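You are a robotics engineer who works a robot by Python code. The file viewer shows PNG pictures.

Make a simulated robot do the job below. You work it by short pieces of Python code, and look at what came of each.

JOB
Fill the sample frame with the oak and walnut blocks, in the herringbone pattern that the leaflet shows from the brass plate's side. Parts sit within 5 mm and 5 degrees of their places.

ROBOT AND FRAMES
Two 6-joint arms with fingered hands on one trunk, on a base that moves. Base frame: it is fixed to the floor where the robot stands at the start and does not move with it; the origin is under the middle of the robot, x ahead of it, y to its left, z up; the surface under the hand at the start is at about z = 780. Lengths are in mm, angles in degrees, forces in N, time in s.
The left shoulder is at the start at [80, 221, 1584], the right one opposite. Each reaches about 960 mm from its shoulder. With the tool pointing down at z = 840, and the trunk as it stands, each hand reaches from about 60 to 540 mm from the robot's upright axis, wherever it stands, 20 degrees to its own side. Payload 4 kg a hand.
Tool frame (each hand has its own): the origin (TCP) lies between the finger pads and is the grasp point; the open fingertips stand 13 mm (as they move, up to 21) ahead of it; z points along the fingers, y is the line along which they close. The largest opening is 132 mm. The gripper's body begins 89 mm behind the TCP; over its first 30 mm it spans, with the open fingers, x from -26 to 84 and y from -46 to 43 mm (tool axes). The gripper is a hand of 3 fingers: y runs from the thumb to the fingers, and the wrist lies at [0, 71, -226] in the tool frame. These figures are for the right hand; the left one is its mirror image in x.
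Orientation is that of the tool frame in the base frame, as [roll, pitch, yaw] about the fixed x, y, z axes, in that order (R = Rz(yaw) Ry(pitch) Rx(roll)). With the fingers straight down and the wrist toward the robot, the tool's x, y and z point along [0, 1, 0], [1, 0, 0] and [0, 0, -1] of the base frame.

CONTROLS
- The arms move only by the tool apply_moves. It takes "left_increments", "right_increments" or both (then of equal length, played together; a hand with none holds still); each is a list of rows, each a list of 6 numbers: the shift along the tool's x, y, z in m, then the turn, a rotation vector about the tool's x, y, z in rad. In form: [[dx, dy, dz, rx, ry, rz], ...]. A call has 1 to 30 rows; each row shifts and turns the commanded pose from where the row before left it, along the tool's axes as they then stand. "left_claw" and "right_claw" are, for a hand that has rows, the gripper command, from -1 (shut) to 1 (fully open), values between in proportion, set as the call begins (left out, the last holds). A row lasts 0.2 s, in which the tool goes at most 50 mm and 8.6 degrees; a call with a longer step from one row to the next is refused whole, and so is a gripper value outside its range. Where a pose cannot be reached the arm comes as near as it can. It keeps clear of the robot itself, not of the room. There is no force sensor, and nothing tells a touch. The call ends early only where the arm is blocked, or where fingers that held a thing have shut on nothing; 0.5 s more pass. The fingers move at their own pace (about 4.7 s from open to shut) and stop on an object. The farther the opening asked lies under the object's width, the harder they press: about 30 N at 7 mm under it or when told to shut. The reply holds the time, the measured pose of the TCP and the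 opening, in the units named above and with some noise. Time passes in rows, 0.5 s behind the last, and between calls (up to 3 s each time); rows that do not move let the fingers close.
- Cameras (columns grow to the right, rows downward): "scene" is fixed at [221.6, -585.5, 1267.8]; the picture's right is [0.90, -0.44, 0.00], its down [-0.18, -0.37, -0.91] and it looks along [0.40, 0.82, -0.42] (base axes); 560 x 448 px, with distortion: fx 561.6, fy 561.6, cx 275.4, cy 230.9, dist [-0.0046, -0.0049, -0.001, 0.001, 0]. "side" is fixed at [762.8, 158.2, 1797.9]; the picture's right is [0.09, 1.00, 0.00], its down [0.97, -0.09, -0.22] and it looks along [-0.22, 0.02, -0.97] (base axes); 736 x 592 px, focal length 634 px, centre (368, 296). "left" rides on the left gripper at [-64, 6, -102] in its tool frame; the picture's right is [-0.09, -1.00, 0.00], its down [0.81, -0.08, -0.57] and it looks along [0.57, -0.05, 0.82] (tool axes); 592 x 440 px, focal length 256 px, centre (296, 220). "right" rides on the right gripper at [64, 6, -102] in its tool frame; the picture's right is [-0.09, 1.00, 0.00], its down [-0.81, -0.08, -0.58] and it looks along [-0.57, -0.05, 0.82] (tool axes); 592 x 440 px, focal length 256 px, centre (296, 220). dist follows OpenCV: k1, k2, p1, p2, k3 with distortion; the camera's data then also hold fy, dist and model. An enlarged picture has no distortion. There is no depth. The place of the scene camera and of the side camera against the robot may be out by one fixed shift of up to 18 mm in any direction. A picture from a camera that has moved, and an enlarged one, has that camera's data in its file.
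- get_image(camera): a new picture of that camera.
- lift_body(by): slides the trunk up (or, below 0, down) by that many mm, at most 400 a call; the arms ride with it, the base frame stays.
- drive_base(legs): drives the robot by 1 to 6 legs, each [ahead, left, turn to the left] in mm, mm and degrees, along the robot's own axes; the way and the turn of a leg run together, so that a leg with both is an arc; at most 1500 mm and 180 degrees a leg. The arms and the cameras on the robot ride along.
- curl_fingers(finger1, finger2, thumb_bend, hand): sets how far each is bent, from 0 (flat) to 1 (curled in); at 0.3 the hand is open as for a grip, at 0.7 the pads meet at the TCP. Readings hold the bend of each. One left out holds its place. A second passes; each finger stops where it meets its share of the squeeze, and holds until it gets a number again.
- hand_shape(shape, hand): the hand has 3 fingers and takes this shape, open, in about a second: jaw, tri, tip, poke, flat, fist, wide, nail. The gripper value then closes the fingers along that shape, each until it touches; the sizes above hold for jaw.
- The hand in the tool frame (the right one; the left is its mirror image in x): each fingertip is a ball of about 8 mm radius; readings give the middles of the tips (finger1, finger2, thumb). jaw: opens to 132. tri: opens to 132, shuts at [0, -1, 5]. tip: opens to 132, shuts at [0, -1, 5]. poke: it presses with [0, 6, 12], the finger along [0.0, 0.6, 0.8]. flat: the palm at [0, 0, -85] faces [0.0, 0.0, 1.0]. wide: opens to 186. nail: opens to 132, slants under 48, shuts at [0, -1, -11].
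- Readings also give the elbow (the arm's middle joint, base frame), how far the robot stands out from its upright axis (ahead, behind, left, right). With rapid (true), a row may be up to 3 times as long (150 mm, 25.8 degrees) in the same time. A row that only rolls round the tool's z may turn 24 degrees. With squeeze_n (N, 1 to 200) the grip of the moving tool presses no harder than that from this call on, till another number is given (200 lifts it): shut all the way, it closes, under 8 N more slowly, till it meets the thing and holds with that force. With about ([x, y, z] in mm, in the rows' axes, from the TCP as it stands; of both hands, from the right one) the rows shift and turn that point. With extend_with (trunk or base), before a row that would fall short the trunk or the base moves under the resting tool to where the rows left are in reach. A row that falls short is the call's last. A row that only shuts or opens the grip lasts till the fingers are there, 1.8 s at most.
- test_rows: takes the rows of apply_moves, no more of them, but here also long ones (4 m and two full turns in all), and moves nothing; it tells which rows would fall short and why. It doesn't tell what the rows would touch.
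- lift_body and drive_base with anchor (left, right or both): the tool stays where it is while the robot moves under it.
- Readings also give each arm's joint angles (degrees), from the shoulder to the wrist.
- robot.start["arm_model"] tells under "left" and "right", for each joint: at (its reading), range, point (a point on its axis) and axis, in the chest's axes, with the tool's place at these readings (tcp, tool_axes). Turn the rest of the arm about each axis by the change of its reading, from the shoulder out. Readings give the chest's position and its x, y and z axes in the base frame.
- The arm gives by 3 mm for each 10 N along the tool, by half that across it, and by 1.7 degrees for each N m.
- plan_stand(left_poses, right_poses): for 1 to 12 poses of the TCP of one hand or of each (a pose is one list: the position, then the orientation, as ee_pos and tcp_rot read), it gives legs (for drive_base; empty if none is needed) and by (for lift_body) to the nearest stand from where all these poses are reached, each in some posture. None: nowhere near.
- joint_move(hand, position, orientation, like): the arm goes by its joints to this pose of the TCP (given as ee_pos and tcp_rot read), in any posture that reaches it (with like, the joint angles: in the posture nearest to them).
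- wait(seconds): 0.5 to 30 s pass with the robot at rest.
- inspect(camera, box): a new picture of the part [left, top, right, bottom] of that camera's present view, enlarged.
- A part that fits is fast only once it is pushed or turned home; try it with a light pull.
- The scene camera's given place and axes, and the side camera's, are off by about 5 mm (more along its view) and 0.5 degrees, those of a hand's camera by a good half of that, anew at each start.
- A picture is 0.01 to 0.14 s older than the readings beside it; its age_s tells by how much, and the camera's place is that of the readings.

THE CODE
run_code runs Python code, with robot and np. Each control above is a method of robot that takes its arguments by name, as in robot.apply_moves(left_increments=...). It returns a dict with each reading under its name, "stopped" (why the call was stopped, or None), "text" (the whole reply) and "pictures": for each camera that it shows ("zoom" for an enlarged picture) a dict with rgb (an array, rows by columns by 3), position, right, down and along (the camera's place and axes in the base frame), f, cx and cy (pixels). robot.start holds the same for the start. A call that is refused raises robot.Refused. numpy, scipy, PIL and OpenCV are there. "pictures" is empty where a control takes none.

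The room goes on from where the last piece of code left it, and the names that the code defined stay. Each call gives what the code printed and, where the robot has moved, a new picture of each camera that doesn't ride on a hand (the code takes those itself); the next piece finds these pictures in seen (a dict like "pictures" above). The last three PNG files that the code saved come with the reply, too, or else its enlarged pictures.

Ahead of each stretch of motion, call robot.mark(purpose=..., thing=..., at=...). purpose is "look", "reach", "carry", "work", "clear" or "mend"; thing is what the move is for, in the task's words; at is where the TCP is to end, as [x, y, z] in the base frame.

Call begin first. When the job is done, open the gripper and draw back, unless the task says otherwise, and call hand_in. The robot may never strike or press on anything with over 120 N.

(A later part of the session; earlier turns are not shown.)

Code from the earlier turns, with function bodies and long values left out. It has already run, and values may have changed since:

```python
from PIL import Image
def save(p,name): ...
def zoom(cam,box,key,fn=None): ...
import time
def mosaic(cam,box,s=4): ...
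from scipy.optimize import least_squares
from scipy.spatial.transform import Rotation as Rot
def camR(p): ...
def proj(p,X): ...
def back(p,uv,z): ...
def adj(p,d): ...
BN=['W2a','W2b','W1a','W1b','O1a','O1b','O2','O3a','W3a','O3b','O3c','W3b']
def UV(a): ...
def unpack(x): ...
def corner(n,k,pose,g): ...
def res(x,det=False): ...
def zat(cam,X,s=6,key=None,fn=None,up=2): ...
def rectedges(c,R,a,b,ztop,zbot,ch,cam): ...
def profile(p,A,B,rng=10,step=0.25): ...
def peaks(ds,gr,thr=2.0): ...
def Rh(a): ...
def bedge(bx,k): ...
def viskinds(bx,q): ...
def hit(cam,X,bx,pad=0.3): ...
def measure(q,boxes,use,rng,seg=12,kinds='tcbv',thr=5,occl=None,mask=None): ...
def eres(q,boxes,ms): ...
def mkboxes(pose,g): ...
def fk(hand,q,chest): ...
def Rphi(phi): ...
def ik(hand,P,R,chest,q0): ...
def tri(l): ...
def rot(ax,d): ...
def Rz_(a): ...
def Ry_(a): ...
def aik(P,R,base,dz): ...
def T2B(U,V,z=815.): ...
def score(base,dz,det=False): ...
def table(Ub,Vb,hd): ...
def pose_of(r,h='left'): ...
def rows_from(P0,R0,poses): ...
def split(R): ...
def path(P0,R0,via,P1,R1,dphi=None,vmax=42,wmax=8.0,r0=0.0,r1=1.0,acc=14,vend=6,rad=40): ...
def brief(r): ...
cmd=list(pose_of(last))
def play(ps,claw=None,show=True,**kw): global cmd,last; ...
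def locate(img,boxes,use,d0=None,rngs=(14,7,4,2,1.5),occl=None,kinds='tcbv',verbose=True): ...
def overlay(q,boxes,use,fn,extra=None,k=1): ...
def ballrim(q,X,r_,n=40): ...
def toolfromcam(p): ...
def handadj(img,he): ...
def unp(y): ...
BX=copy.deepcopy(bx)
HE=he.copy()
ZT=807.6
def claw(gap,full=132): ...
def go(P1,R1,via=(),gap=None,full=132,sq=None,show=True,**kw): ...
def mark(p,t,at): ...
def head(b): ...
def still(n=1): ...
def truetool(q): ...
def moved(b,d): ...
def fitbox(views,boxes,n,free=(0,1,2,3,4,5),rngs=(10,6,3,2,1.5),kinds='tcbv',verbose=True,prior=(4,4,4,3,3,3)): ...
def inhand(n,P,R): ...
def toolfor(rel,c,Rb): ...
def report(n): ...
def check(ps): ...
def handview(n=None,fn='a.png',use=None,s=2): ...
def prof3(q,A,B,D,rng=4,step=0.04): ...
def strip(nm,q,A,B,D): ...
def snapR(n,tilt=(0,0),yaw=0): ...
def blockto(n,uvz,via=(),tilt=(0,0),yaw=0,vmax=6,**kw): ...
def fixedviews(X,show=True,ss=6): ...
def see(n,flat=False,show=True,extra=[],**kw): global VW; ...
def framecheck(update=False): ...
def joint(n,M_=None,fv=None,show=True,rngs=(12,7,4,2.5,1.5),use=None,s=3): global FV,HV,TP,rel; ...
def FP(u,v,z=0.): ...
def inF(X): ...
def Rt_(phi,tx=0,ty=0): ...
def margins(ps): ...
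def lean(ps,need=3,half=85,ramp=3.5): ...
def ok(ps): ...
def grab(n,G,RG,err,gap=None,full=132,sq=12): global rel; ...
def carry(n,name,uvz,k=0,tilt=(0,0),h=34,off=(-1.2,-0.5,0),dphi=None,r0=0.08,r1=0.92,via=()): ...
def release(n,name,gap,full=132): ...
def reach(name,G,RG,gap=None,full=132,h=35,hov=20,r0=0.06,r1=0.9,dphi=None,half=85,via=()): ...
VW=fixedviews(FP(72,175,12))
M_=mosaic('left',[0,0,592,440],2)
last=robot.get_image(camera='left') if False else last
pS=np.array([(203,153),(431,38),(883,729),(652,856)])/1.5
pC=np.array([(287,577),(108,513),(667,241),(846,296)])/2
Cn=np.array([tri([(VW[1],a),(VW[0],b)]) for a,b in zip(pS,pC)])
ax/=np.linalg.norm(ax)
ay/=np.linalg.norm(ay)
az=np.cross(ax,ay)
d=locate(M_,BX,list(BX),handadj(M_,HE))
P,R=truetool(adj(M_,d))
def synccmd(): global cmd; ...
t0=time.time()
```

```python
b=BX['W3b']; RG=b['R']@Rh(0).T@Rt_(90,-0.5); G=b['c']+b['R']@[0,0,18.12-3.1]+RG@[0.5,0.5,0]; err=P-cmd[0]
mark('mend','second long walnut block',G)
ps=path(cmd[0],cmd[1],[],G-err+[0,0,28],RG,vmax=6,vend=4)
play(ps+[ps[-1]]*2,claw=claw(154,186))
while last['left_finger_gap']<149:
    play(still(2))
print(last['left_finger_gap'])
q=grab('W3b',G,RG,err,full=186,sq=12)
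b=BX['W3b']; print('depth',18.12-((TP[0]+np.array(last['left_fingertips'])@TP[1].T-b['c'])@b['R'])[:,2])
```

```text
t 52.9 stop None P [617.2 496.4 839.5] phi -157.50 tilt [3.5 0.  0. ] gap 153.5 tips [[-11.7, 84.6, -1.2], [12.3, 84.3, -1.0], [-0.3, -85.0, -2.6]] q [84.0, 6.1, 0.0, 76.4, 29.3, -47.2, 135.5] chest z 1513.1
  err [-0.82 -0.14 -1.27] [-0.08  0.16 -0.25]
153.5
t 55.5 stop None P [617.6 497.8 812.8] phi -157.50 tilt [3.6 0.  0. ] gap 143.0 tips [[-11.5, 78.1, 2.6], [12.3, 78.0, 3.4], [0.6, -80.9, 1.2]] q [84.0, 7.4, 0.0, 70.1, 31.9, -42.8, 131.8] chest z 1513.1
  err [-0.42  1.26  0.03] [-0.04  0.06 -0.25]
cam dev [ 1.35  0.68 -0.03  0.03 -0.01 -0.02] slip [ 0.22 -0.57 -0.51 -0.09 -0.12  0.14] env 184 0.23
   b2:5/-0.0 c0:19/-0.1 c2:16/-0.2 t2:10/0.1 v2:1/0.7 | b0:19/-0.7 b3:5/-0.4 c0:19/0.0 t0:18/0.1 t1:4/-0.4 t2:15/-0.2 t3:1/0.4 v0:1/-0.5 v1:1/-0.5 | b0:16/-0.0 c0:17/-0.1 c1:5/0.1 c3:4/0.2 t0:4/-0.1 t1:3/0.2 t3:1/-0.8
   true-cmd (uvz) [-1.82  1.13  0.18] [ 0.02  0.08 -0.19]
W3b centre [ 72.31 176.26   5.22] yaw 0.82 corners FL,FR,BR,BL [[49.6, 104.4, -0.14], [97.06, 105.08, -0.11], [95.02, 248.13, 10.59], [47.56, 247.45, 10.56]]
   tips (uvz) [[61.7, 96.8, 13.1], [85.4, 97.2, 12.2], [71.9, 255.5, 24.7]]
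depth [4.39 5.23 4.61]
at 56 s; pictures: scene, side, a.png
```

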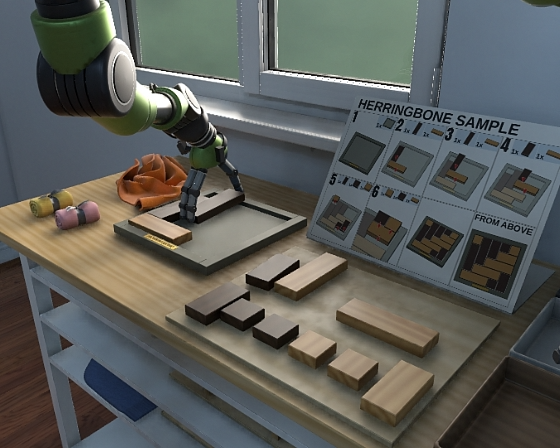

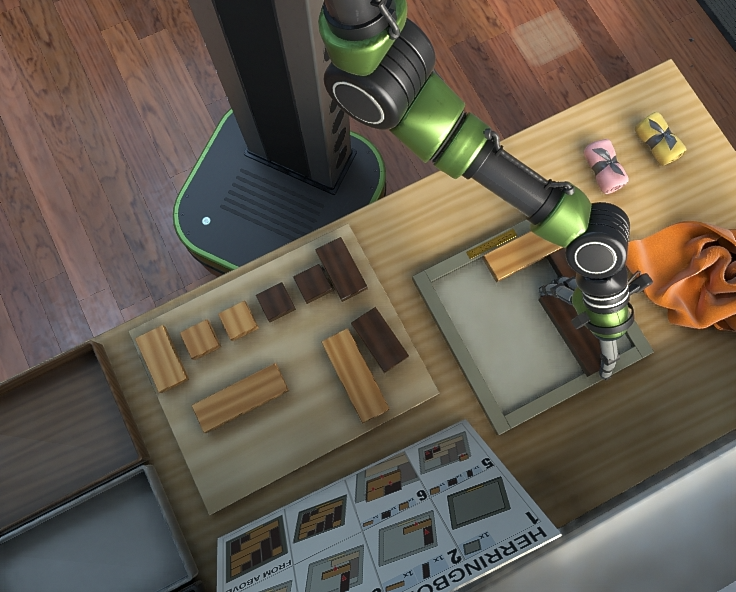

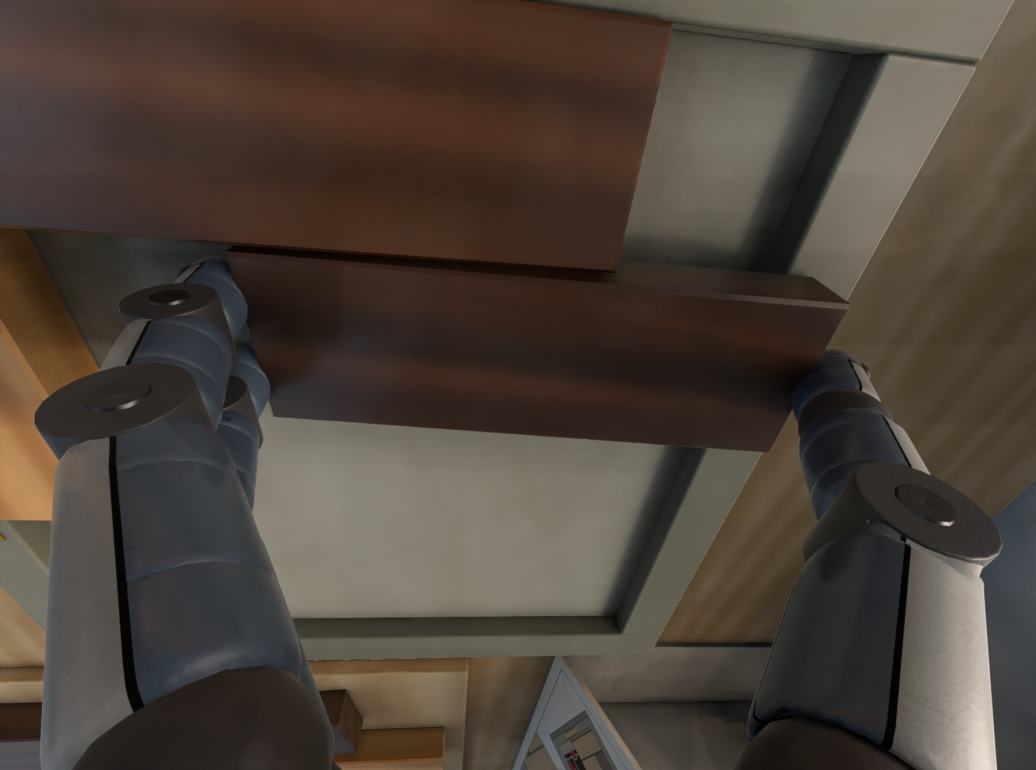

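```python
def blockpath(n,L):
    rl=inhand(n,cmd[0],cmd[1]); ps=[]
    for u,v,z,tx,ty,yw in L:
        Rb=snapR(n,(tx,ty),yw); ps.append(toolfor(rl,FP(u,v,z),Rb))
    play(ps); BX[n].update(c=FP(u,v,z),R=Rb)
U0=48.9+23.75
blockpath('W3b',[(72.6,175.5,6.7,4.1,0,0.6),(U0,172,7.2,4,0,0.2),(U0,168.5,7,3.8,0,0),(U0,168.3,5.5,3,0,0),(U0,168.5,3.7,2,0,0),(U0,168.7,2.5,1.3,0,0)])
q=joint('W3b',show=False)
```

```text
t 57.1 stop None P [611.7 493.5 810.3] phi -157.90 tilt [ 0.7 -0.1  0. ] gap 142.7 tips [[-11.5, 78.1, 2.6], [12.3, 78.0, 3.4], [0.6, -80.9, 1.2]] q [83.7, 7.9, 0.0, 69.6, 28.9, -44.8, 133.8] chest z 1513.1
  err [-0.13 -0.22  0.13] [0.05 0.02 0.17]
cam dev [ 0.32  0.08  0.48  0.07 -0.05 -0.08] slip [ 0.02  0.06 -0.19  0.1   0.07  0.  ] env 203 0.23
   b2:1/-0.1 c0:19/0.1 c2:18/-0.2 t2:10/0.2 v2:1/0.4 | b0:19/-0.6 b3:5/0.9 c0:19/0.1 c3:1/0.2 t0:19/0.1 t1:4/-0.4 t2:15/-0.2 t3:1/0.3 v0:1/-0.3 v1:1/-0.2 | b0:18/-0.0 c0:18/-0.2 c1:4/0.3 c3:2/0.2 t1:3/-0.0 t3:1/-0.9
   true-cmd (uvz) [-1.6  0.8 -0.4] [0.16 0.06 0.22]
W3b centre [ 72.81 168.42   1.79] yaw 0.41 corners FL,FR,BR,BL [[49.59, 96.54, 0.07], [97.05, 96.88, -0.02], [96.03, 240.3, 3.51], [48.56, 239.95, 3.6]]
   tips (uvz) [[61.6, 89.5, 13.7], [85.4, 89.7, 12.9], [73.0, 248.5, 17.5]]
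at 57 s; pictures: scene, side, a.png
```

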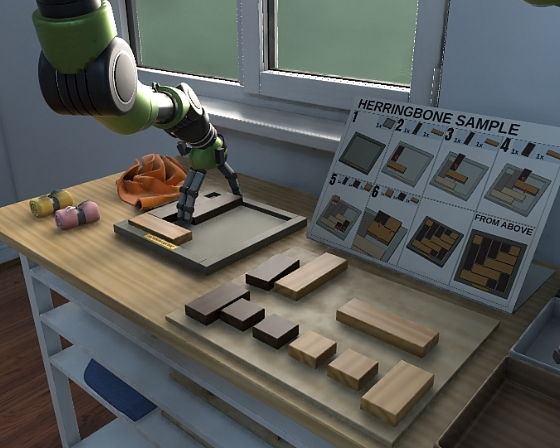

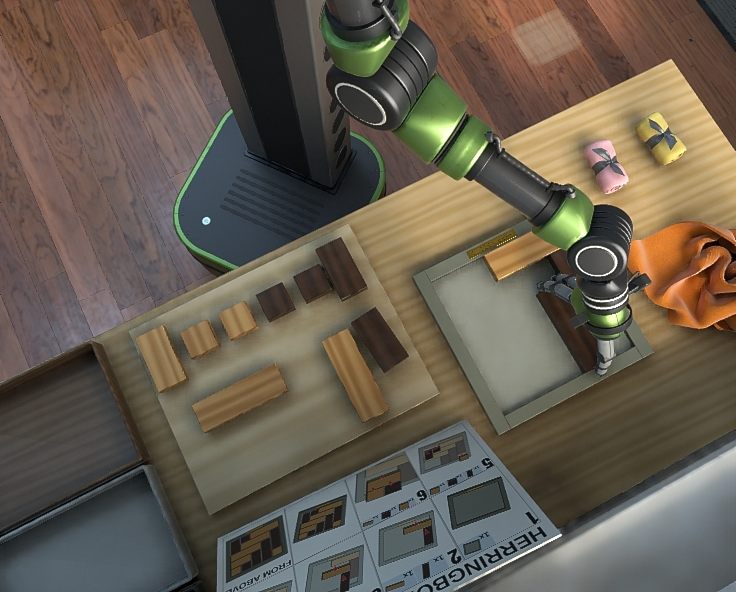

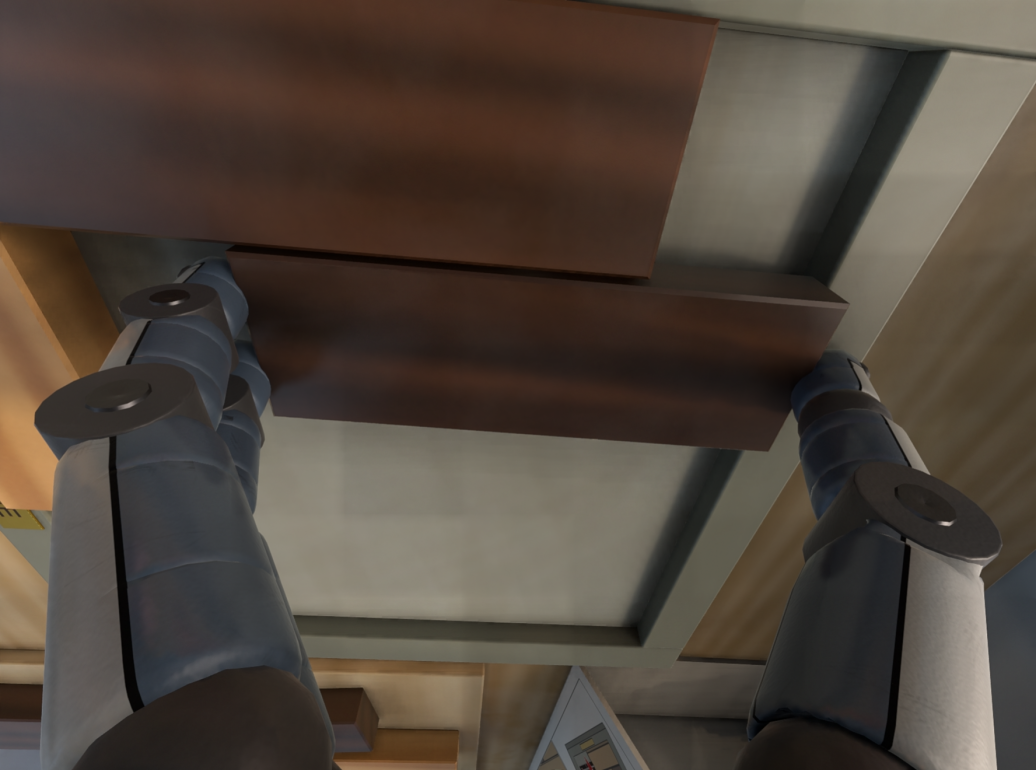

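```python
blockpath('W3b',[(72.6,168.8,2.1,1.3,0,-0.15)])
q=joint('W3b',show=False)
```

```text
t 57.6 stop None P [611.7 493.7 810.2] phi -158.30 tilt [ 0.7 -0.1 -0. ] gap 142.7 tips [[-11.5, 78.1, 2.6], [12.3, 78.0, 3.4], [0.6, -80.9, 1.2]] q [83.7, 8.1, 0.0, 69.4, 29.2, -45.0, 133.2] chest z 1513.1
  err [-0.41 -0.4  -0.28] [ 0.18 -0.04  0.33]
cam dev [0.99 0.03 0.64 0.1  0.01 0.01] slip [ 0.   -0.03 -0.02 -0.07 -0.02 -0.  ] env 208 0.22
   b2:1/-0.0 c0:19/-0.0 c2:18/-0.2 t2:12/0.2 v2:1/0.4 | b0:19/-0.3 b3:5/0.8 c0:19/0.0 t0:18/0.0 t1:4/-0.7 t2:15/-0.1 t3:1/0.3 v0:1/-0.3 v1:1/-0.4 | b0:18/0.0 c0:18/-0.2 c1:3/0.2 c3:2/0.2 t0:1/-0.2 t1:3/0.3 t3:1/-0.8
   true-cmd (uvz) [-1.4   0.47 -0.9 ] [0.16 0.18 0.33]
W3b centre [ 72.78 168.44   1.59] yaw -0.04 corners FL,FR,BR,BL [[48.99, 96.74, -0.01], [96.46, 96.71, -0.05], [96.56, 240.14, 3.19], [49.1, 240.17, 3.23]]
   tips (uvz) [[61.0, 89.6, 13.7], [84.8, 89.6, 12.9], [73.6, 248.5, 17.2]]
at 58 s; pictures: scene, side, a.png
```

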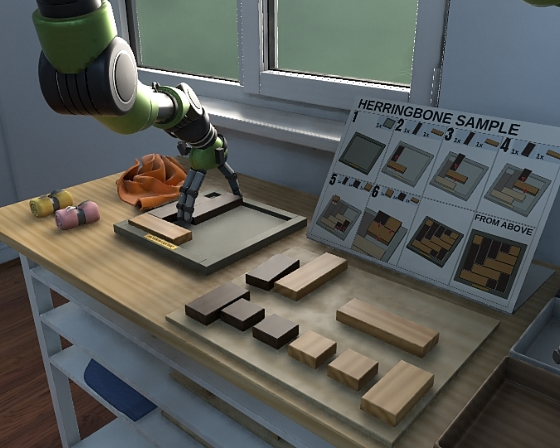

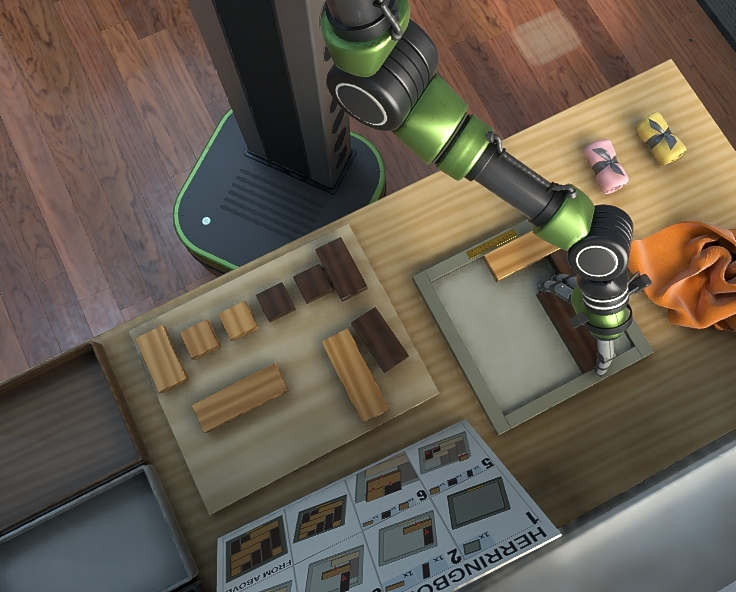

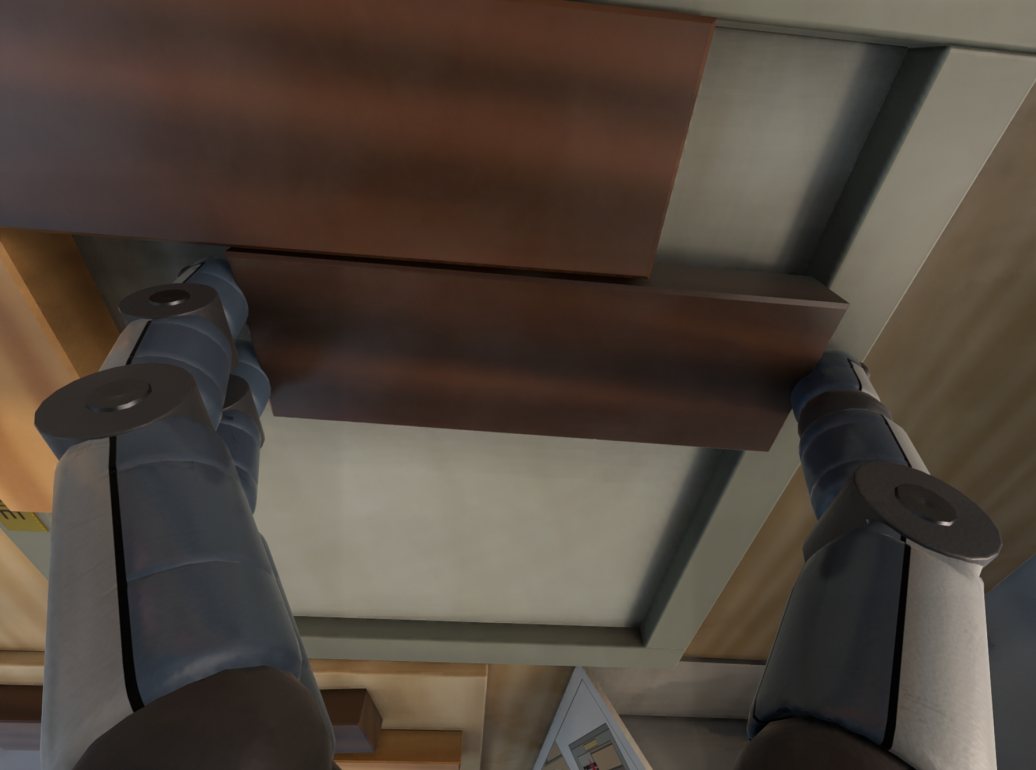

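```python
release('W3b','second long walnut block',154,186)
def lift(by):
    global last
    last=robot.lift_body(by=by); cmd[0]=cmd[0]+[0,0,by]
    assert not last['stopped'],last['text']
mark('clear','second long walnut block',cmd[0]+[0,0,62])
lift(62)
see('W3b',flat=True,show=False)
def refit(n):
    vs=fixedviews(BX[n]['c']+[0,0,9],False); b0=BX[n]; b1=fitbox(vs,BX,n,free=(0,1,5),rngs=(6,3,2,1.5))
    m=measure(vs[0],dict(BX,**{n:b1}),[n],0.7,seg=7,occl=BN,kinds='t'); assert len(m)>=8,'block not where expected'
    BX[n]=b1; return b1
b=refit('O3a'); refit('W2b')
G=b['c']+38*b['R'][:,1]; G[2]=ZT-5.5+8; RG=Rt_(head(b)+90,0)
def reach(name,G,RG,gap=None,full=186,h=32,hov=22,r0=0.06,r1=0.9,dphi=None,half=60,via=(),up=True,off=(0.5,0)):
    z=max(cmd[0][2],G[2])+h if up else G[2]+h+10
    ps=ok(lean(path(cmd[0],cmd[1],([np.r_[cmd[0][:2],z]] if up else [])+[np.r_[w[:2],z] for w in via]+[np.r_[G[:2]+off,z+5]],G+[*off,hov],RG,rad=18 if up else 30,r0=r0,r1=r1,acc=10,vend=5,wmax=7.7,dphi=dphi),half=half))
    mark('reach',name,G); play(ps,claw=None if gap is None else claw(gap,full))
    q,P,R=handview(); return P-cmd[0]
err=reach('second long oak block',G,RG,gap=58,up=False,r0=0)
zat('scene',G+[0,0,20],s=6,fn='b.png');
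```

```text
gap 152.0 [[-11.8, 83.7, -1.8], [11.9, 83.9, -1.4], [0.4, -85.8, -2.6]]
fit W3b [ 0.71  0.64  0.    0.    0.   -0.06] b0:19/-0.3 b3:6/0.2 c0:19/0.2 c3:6/-0.2 t0:19/0.3 t1:5/0.0 t2:19/-0.4 t3:5/-0.2 v0:1/0.5 v1:1/0.4 | b0:19/0.0 c0:17/-0.1 c1:6/-0.1 c3:4/1.3 t0:9/-0.2
W3b centre [ 72.45 169.34   0.  ] yaw -0.10 corners FL,FR,BR,BL [[48.6, 97.65, 0.0], [96.06, 97.56, 0.0], [96.31, 241.03, 0.0], [48.84, 241.11, 0.0]]
fit O3a [-0.03 -0.    0.    0.    0.   -0.01] b0:6/-0.1 b1:19/0.5 c0:6/0.1 c1:19/-0.0 t0:5/0.1 t1:19/-0.0 t2:5/-0.2 t3:19/-0.0 v0:1/0.1 v1:1/-0.0 v2:1/-0.2 | c0:6/-0.2 c3:19/0.0 t0:5/-0.1 t1:19/-0.1 t2:4/-0.3 t3:14/0.1
fit W2b [-0.05  0.02  0.    0.    0.    0.02] b0:6/0.3 b1:1/-0.2 c0:6/0.0 c1:12/-0.1 t0:5/0.0 t1:12/-0.1 t2:4/-0.0 t3:12/0.4 v0:1/-0.2 v1:1/-0.1 v2:1/-0.1 | b1:12/0.1 b2:2/0.1 c0:6/0.1 c1:12/0.1 c2:6/0.0 c3:12/0.0 t0:5/-0.2 t1:12/0.0 t2:1/0.3
17 rows, margins [23, 23, 24, 25, 26, 26, 26, 26, 26, 26, 26, 25, 25, 24, 23, 22, 21]
t 64.1 stop None P [695.4 155.9 832.8] phi 112.20 tilt [0.1 0.1 0. ] gap 57.8 tips [[-11.7, 36.9, 5.0], [11.8, 36.9, 5.5], [0.7, -37.8, 4.0]] q [43.8, 5.1, 0.0, 66.2, 42.7, -70.3, 83.9] chest z 1575.7
  err [0.39 0.03 0.7 ] [-0.13  0.05 -0.02]
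locate 214 med 0.14 [-1.88  1.9  -2.41  0.34  0.18 -0.33]
true-cmd [ 0.44  0.64 -0.15] [-0.13 -0.01 -0.03]
at 64 s; pictures: scene, side, a.png, b.png
```

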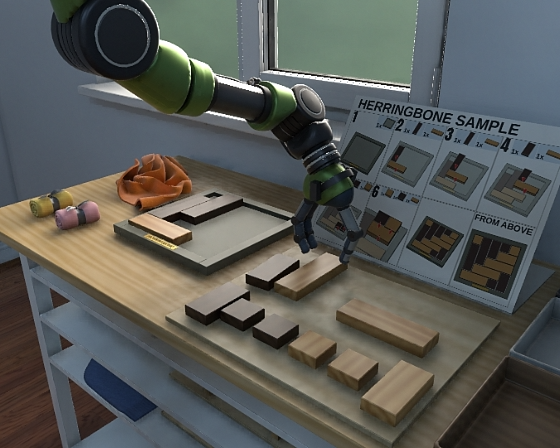

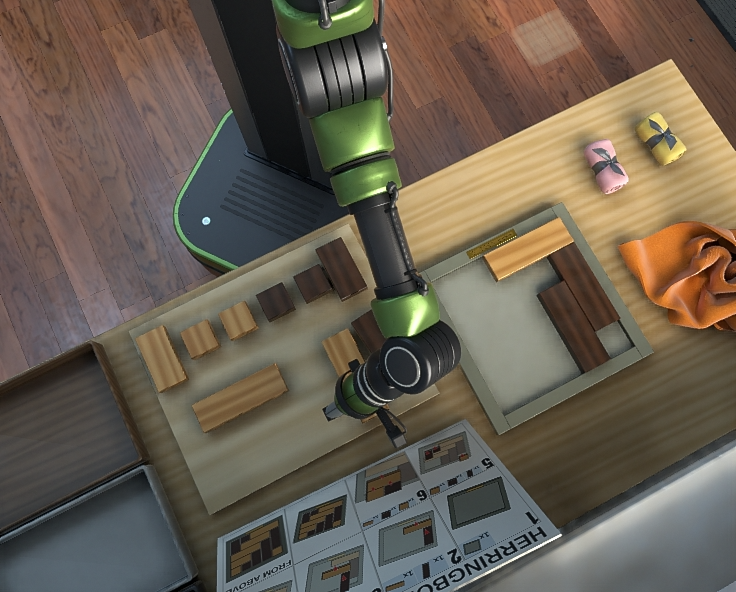

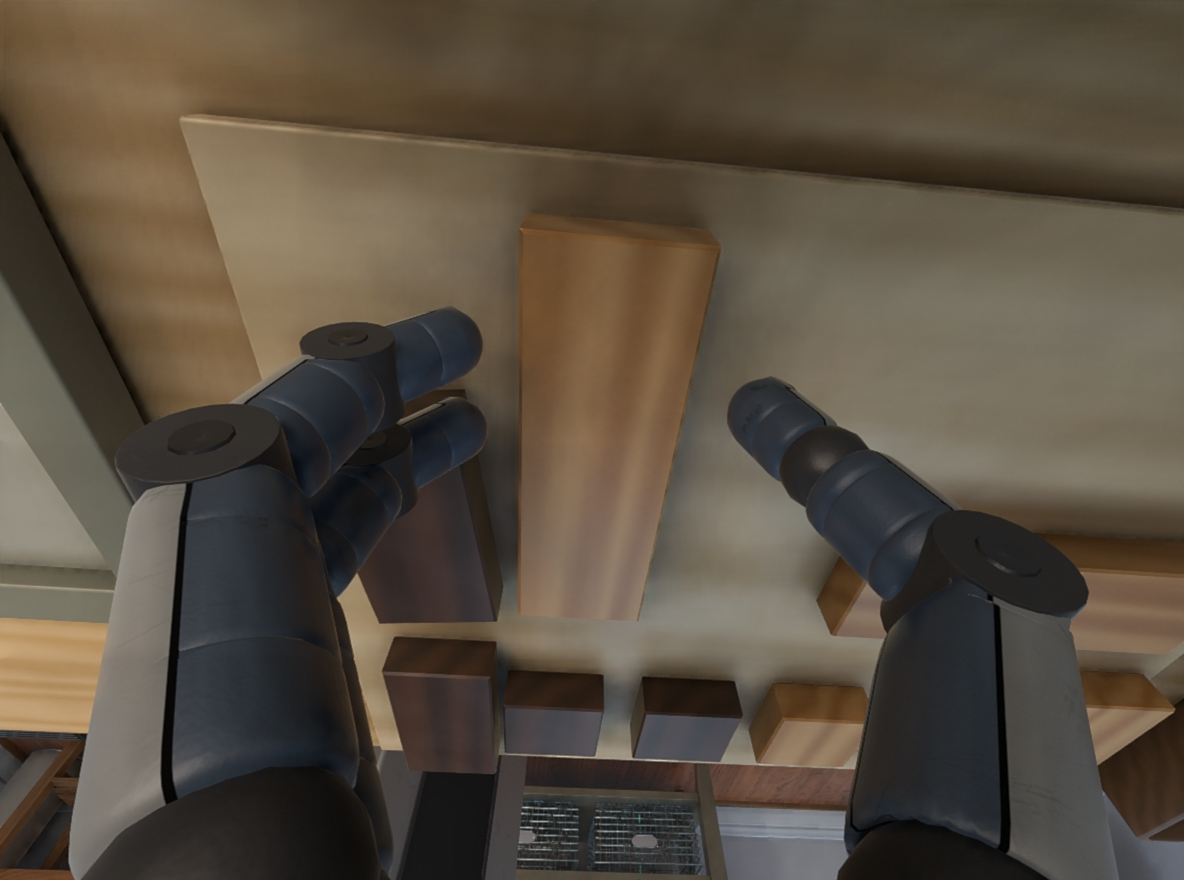

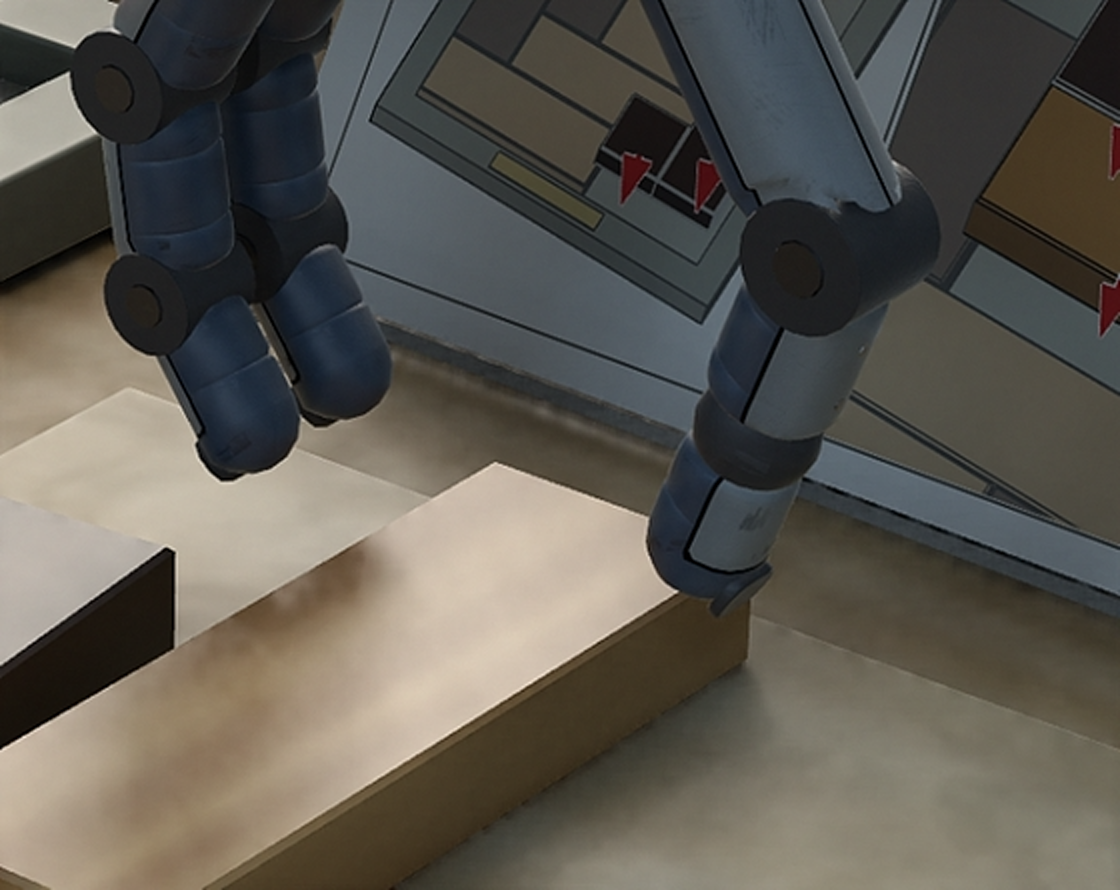

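```python
b=BX['O3a']; w=BX['W2b']; print('W2b corner in O3a frame',(w['c']+w['R']@[w['a']/2,w['b']/2,0]-b['c'])@b['R'])
G=b['c']+41*b['R'][:,1]+RG@[0,0.5,0]; G[2]=ZT-6+5
def depth(n):
    b=BX[n]; d=b['h']-((TP[0]+np.array(last['left_fingertips'])@TP[1].T-b['c'])@b['R'])[:,2]; print('tip depth',d); return d
q=grab('O3a',G,RG,err,gap=55,full=186,sq=22)
dep=depth('O3a')
assert 43<last['left_finger_gap']<51 and dep.min()>3.5
```

```text
W2b corner in O3a frame [-42.62  17.94   0.  ]
t 66.8 stop None P [696.5 156.4 805.8] phi 112.20 tilt [0.1 0.1 0. ] gap 43.1 tips [[-11.5, 29.0, 5.0], [12.2, 28.9, 6.2], [0.7, -29.6, 3.2]] q [43.9, 7.7, 0.0, 58.0, 44.2, -66.3, 79.7] chest z 1575.7
  err [-0.15 -0.43 -0.95] [-0.13  0.05 -0.02]
cam dev [-0.41 -1.77 -0.24  0.09 -0.09  0.04] slip [ 0.02  0.45  1.25 -0.54 -0.32  0.15] env 223 0.13
   b2:6/-0.1 c1:18/0.1 c2:6/-0.2 c3:19/0.0 t0:5/0.4 t1:19/0.1 t2:1/-0.0 t3:19/0.1 v2:1/-0.0 v3:1/0.2 | b0:6/-0.2 b1:17/0.4 c0:6/-0.0 c1:16/0.0 t0:5/-0.0 t1:16/0.0 t2:4/0.0 t3:19/-0.0 v0:1/0.0 v1:1/-0.0 | c0:6/-0.2 c3:10/0.0 t0:5/-0.1 t1:9/-0.1 t2:2/-0.3 t3:12/0.2
   true-cmd (uvz) [-0.56  0.45 -0.81] [ 0.03 -0.13  0.04]
O3a centre [418.44  79.52  -2.24] yaw 0.52 corners FL,FR,BR,BL [[395.36, 7.57, -2.71], [442.82, 8.0, -2.08], [441.51, 151.46, -1.77], [394.06, 151.03, -2.39]]
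   tips (uvz) [[389.0, 131.6, 8.6], [389.2, 107.9, 7.4], [447.7, 119.8, 10.5]]
tip depth [7.01 8.17 5.82]
at 67 s; pictures: scene, side, a.png
```

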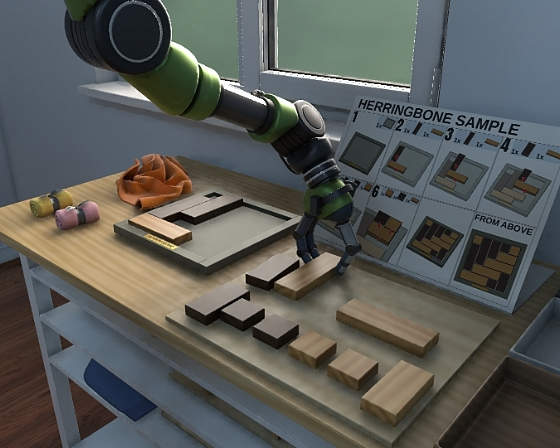

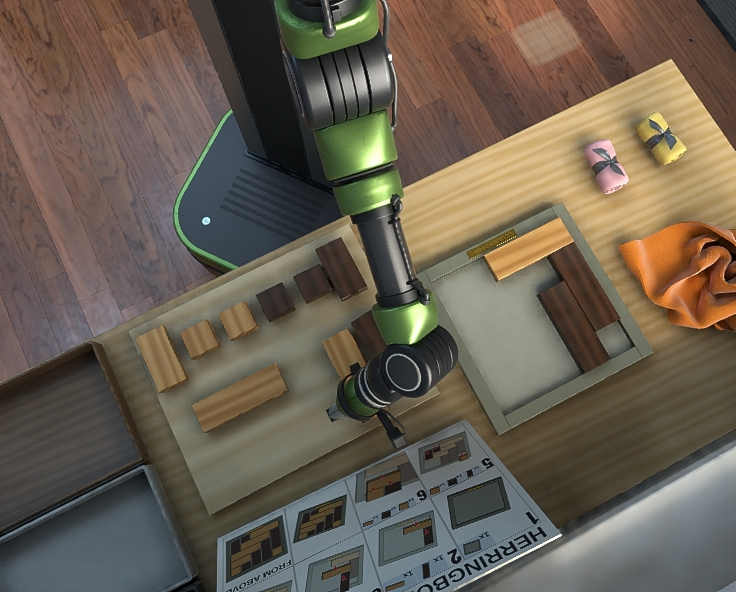

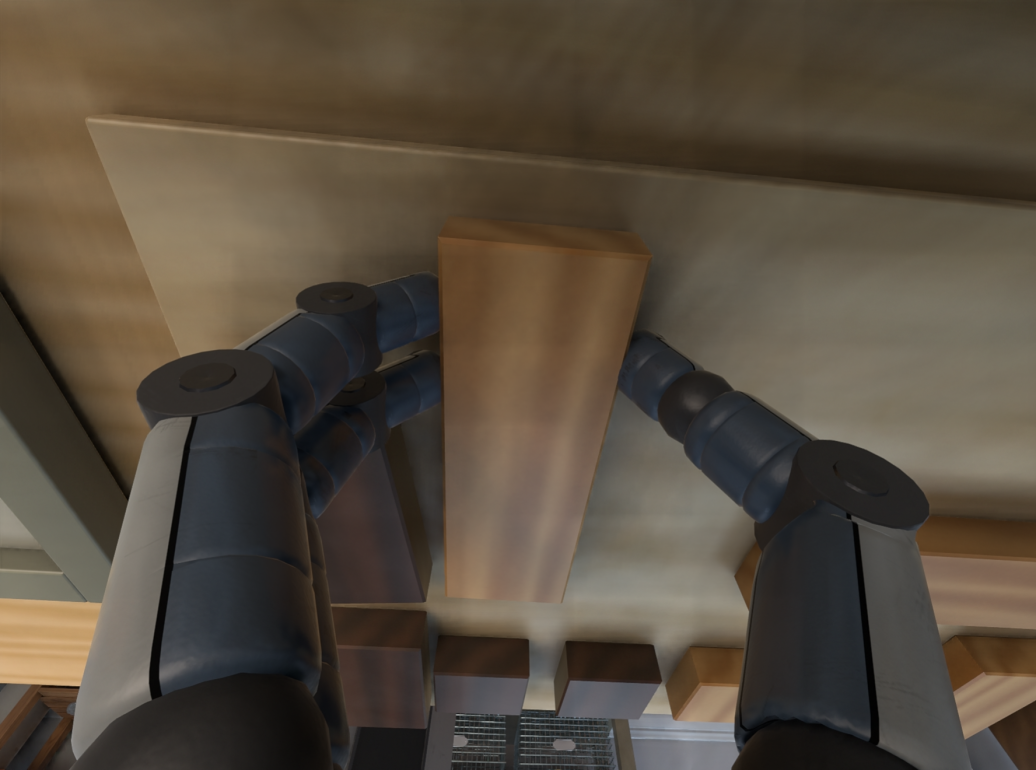

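```python
q=carry('O3a','second long oak block',(48.5+71.75,48.8+23.75,23),k=-1,off=(-1.2,0.6,0))
```

```text
17 rows, margins [17, 19, 22, 22, 21, 21, 18, 13, 10, 7, 5, 4, 4, 5, 6, 8, 9]
t 70.7 stop None P [555.7 378.3 831.7] phi 21.60 tilt [-0.4 -0.2 -0. ] gap 43.0 tips [[-11.5, 29.0, 5.0], [12.2, 28.9, 6.2], [0.7, -29.6, 3.2]] q [70.2, 12.1, 0.0, 57.0, -11.8, -106.7, -18.0] chest z 1575.6
  err [-0.76  1.57  0.61] [-0.36  0.1  -0.14]
cam dev [ 0.72 -0.06 -0.24 -0.06 -0.03 -0.07] slip [ 0.09 -0.2  -1.05 -1.13 -0.41 -0.01] env 138 0.19
   b2:6/-0.1 c1:17/-0.3 c2:6/-0.0 c3:19/-0.4 t0:5/-0.3 t1:19/-0.1 t2:4/0.2 t3:18/0.0 v2:1/0.5 v3:1/-0.0 | b1:19/-0.3 b2:6/-0.8 c1:15/-0.0 c2:6/-0.0 t0:4/0.1 t1:14/-0.0 t2:5/0.0 t3:16/0.0 v1:1/-0.1 v2:1/-0.1 v3:1/0.0 | b2:3/0.3 b3:8/-0.2 c1:6/-0.0 c2:4/0.1 c3:10/-0.0 t1:9/0.3 t2:2/-0.1 t3:7/-0.2
   true-cmd (uvz) [-0.96  0.2  -0.15] [-0.2  -0.45 -0.03]
O3a centre [120.83  72.11  21.47] yaw -0.04 corners FL,FR,BR,BL [[49.11, 48.43, 19.49], [192.52, 48.34, 23.64], [192.55, 95.8, 23.45], [49.15, 95.89, 19.3]]
   tips (uvz) [[172.9, 101.0, 33.9], [149.3, 100.9, 32.6], [160.6, 42.4, 35.2]]
at 71 s; pictures: scene, side, b.png, c.png, a.png
```

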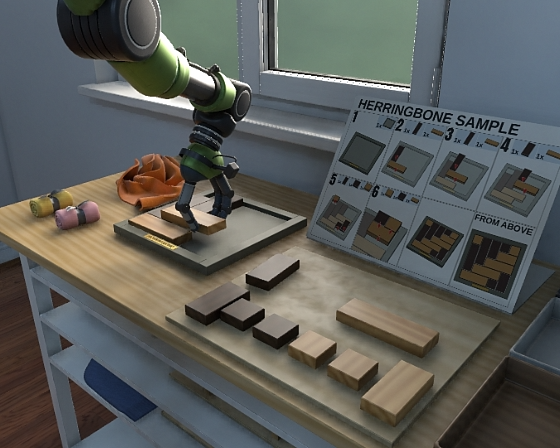

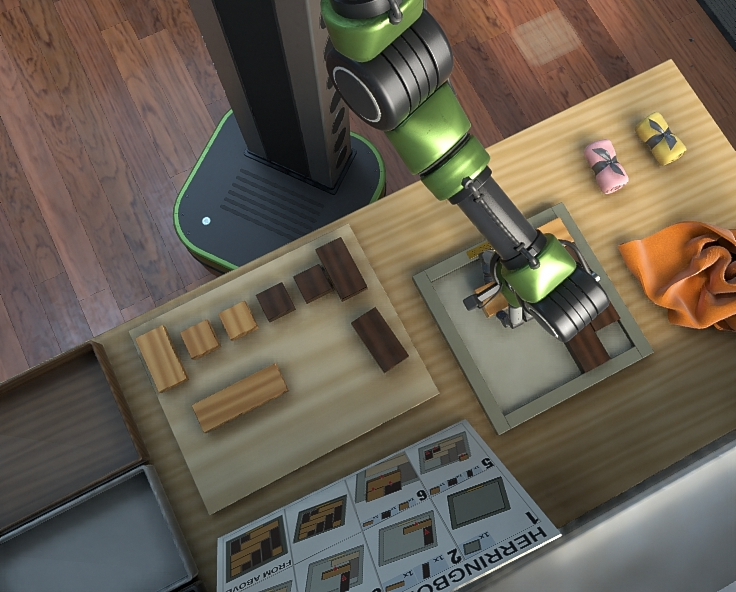

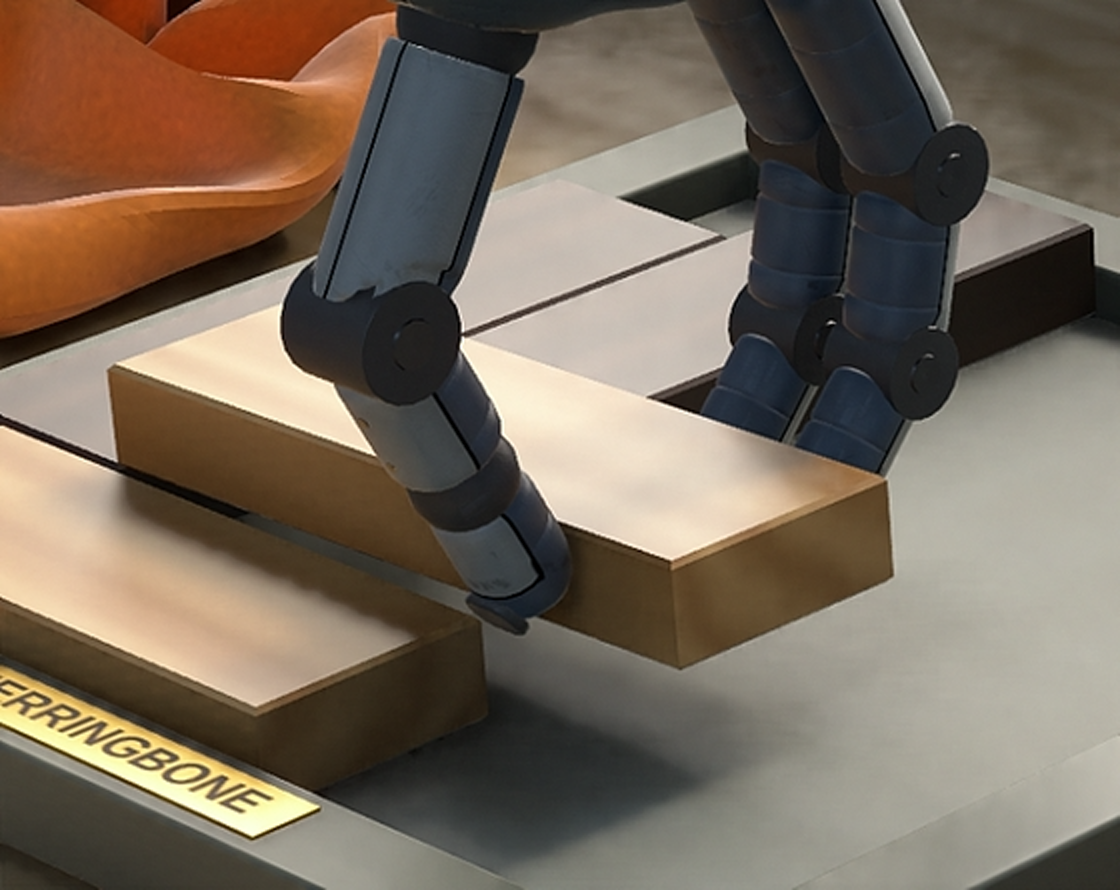

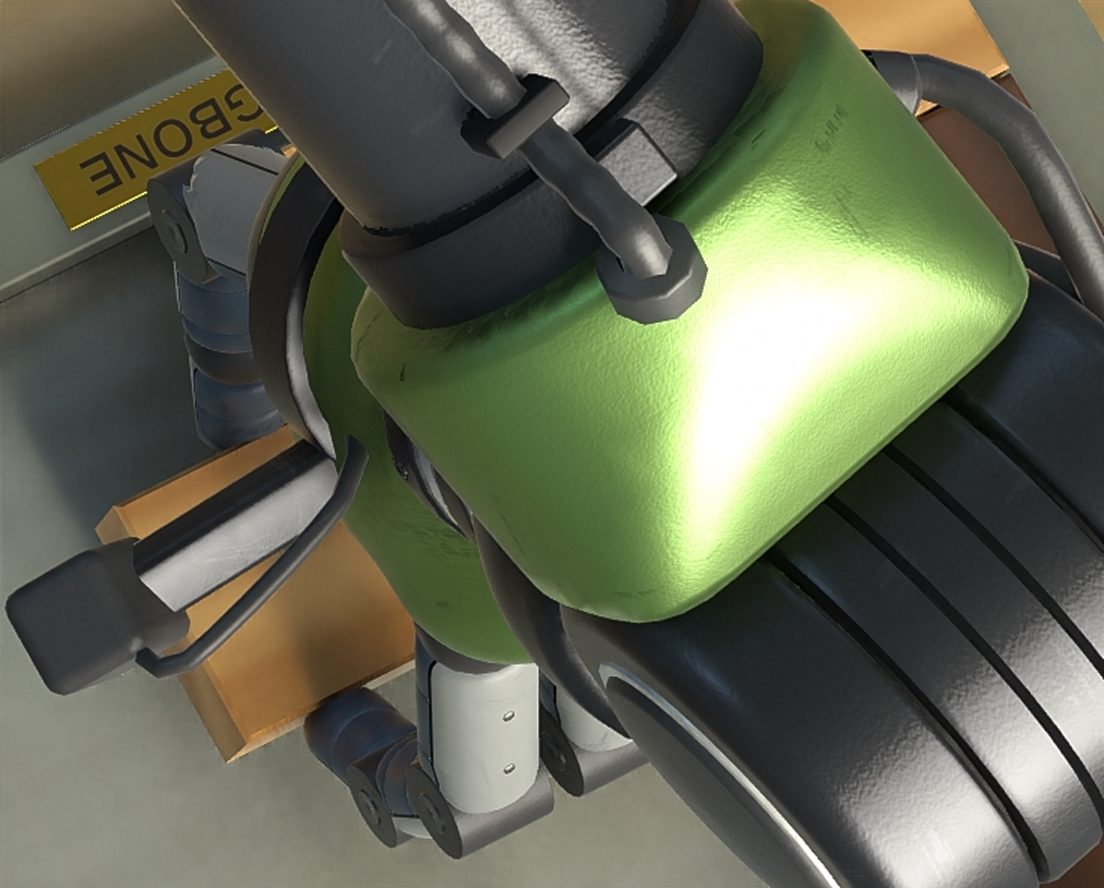

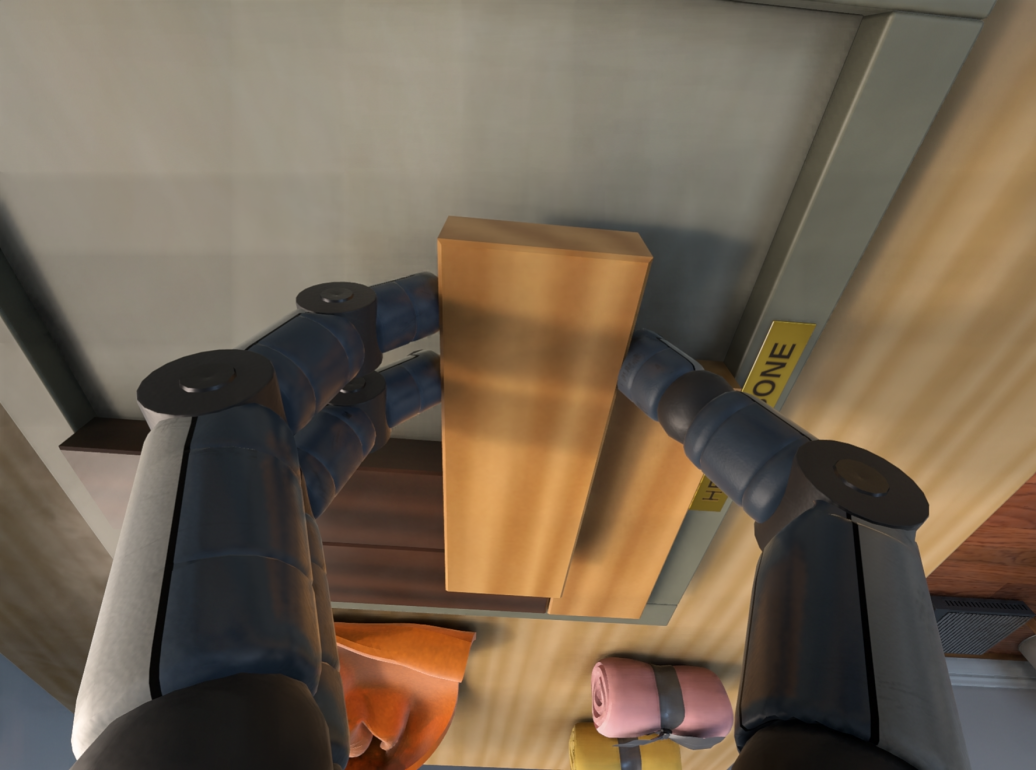

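```python
u,v=48.9+71.75,48.95+23.75
blockpath('O3a',[(u,v,21,0,-0.4,0),(u,v,19,0,0,0),(u,v,15.5,0,0,0),(u,v,10.5,0,0,0),(u,v,5.5,0,0,0),(u,v,2.5,0,0,0)])
q=joint('O3a',show=False)
```

```text
t 72.2 stop None P [556.  376.1 811.1] phi 21.69 tilt [-0.8  1.6 -0. ] gap 43.0 tips [[-11.5, 29.0, 5.0], [12.2, 28.9, 6.2], [0.7, -29.6, 3.2]] q [69.3, 13.8, 0.0, 50.8, -12.2, -101.7, -15.3] chest z 1575.6
  err [-1.08 -0.55  0.19] [-0.17 -0.   -0.08]
cam dev [ 0.69  0.23 -0.73 -0.04 -0.08 -0.08] slip [ 0.01  0.    0.02  0.02 -0.03  0.  ] env 168 0.21
   b2:6/-0.1 c1:17/-0.0 c2:6/-0.1 c3:19/-0.3 t0:5/-0.2 t1:19/-0.1 t2:5/0.1 t3:19/0.0 v2:1/0.5 v3:1/0.0 | b1:6/-0.5 b2:6/-0.7 c1:14/-0.0 c2:6/-0.2 t0:5/0.1 t1:14/0.0 t2:4/-0.2 t3:15/-0.1 v2:1/-0.4 v3:1/-0.3 | b2:3/0.6 b3:5/-0.1 c1:6/-0.1 c2:4/0.4 c3:7/-0.0 t1:6/0.1 t2:4/0.5 t3:7/-0.1
   true-cmd (uvz) [-0.63  0.3  -0.48] [-0.07 -0.4  -0.08]
O3a centre [120.97  72.89   2.21] yaw -0.05 corners FL,FR,BR,BL [[49.22, 49.22, 2.22], [192.68, 49.09, 2.07], [192.72, 96.56, 2.2], [49.26, 96.68, 2.35]]
   tips (uvz) [[173.4, 101.6, 13.3], [149.7, 101.6, 12.6], [161.1, 43.1, 14.6]]
at 72 s; pictures: scene, side, a.png
```

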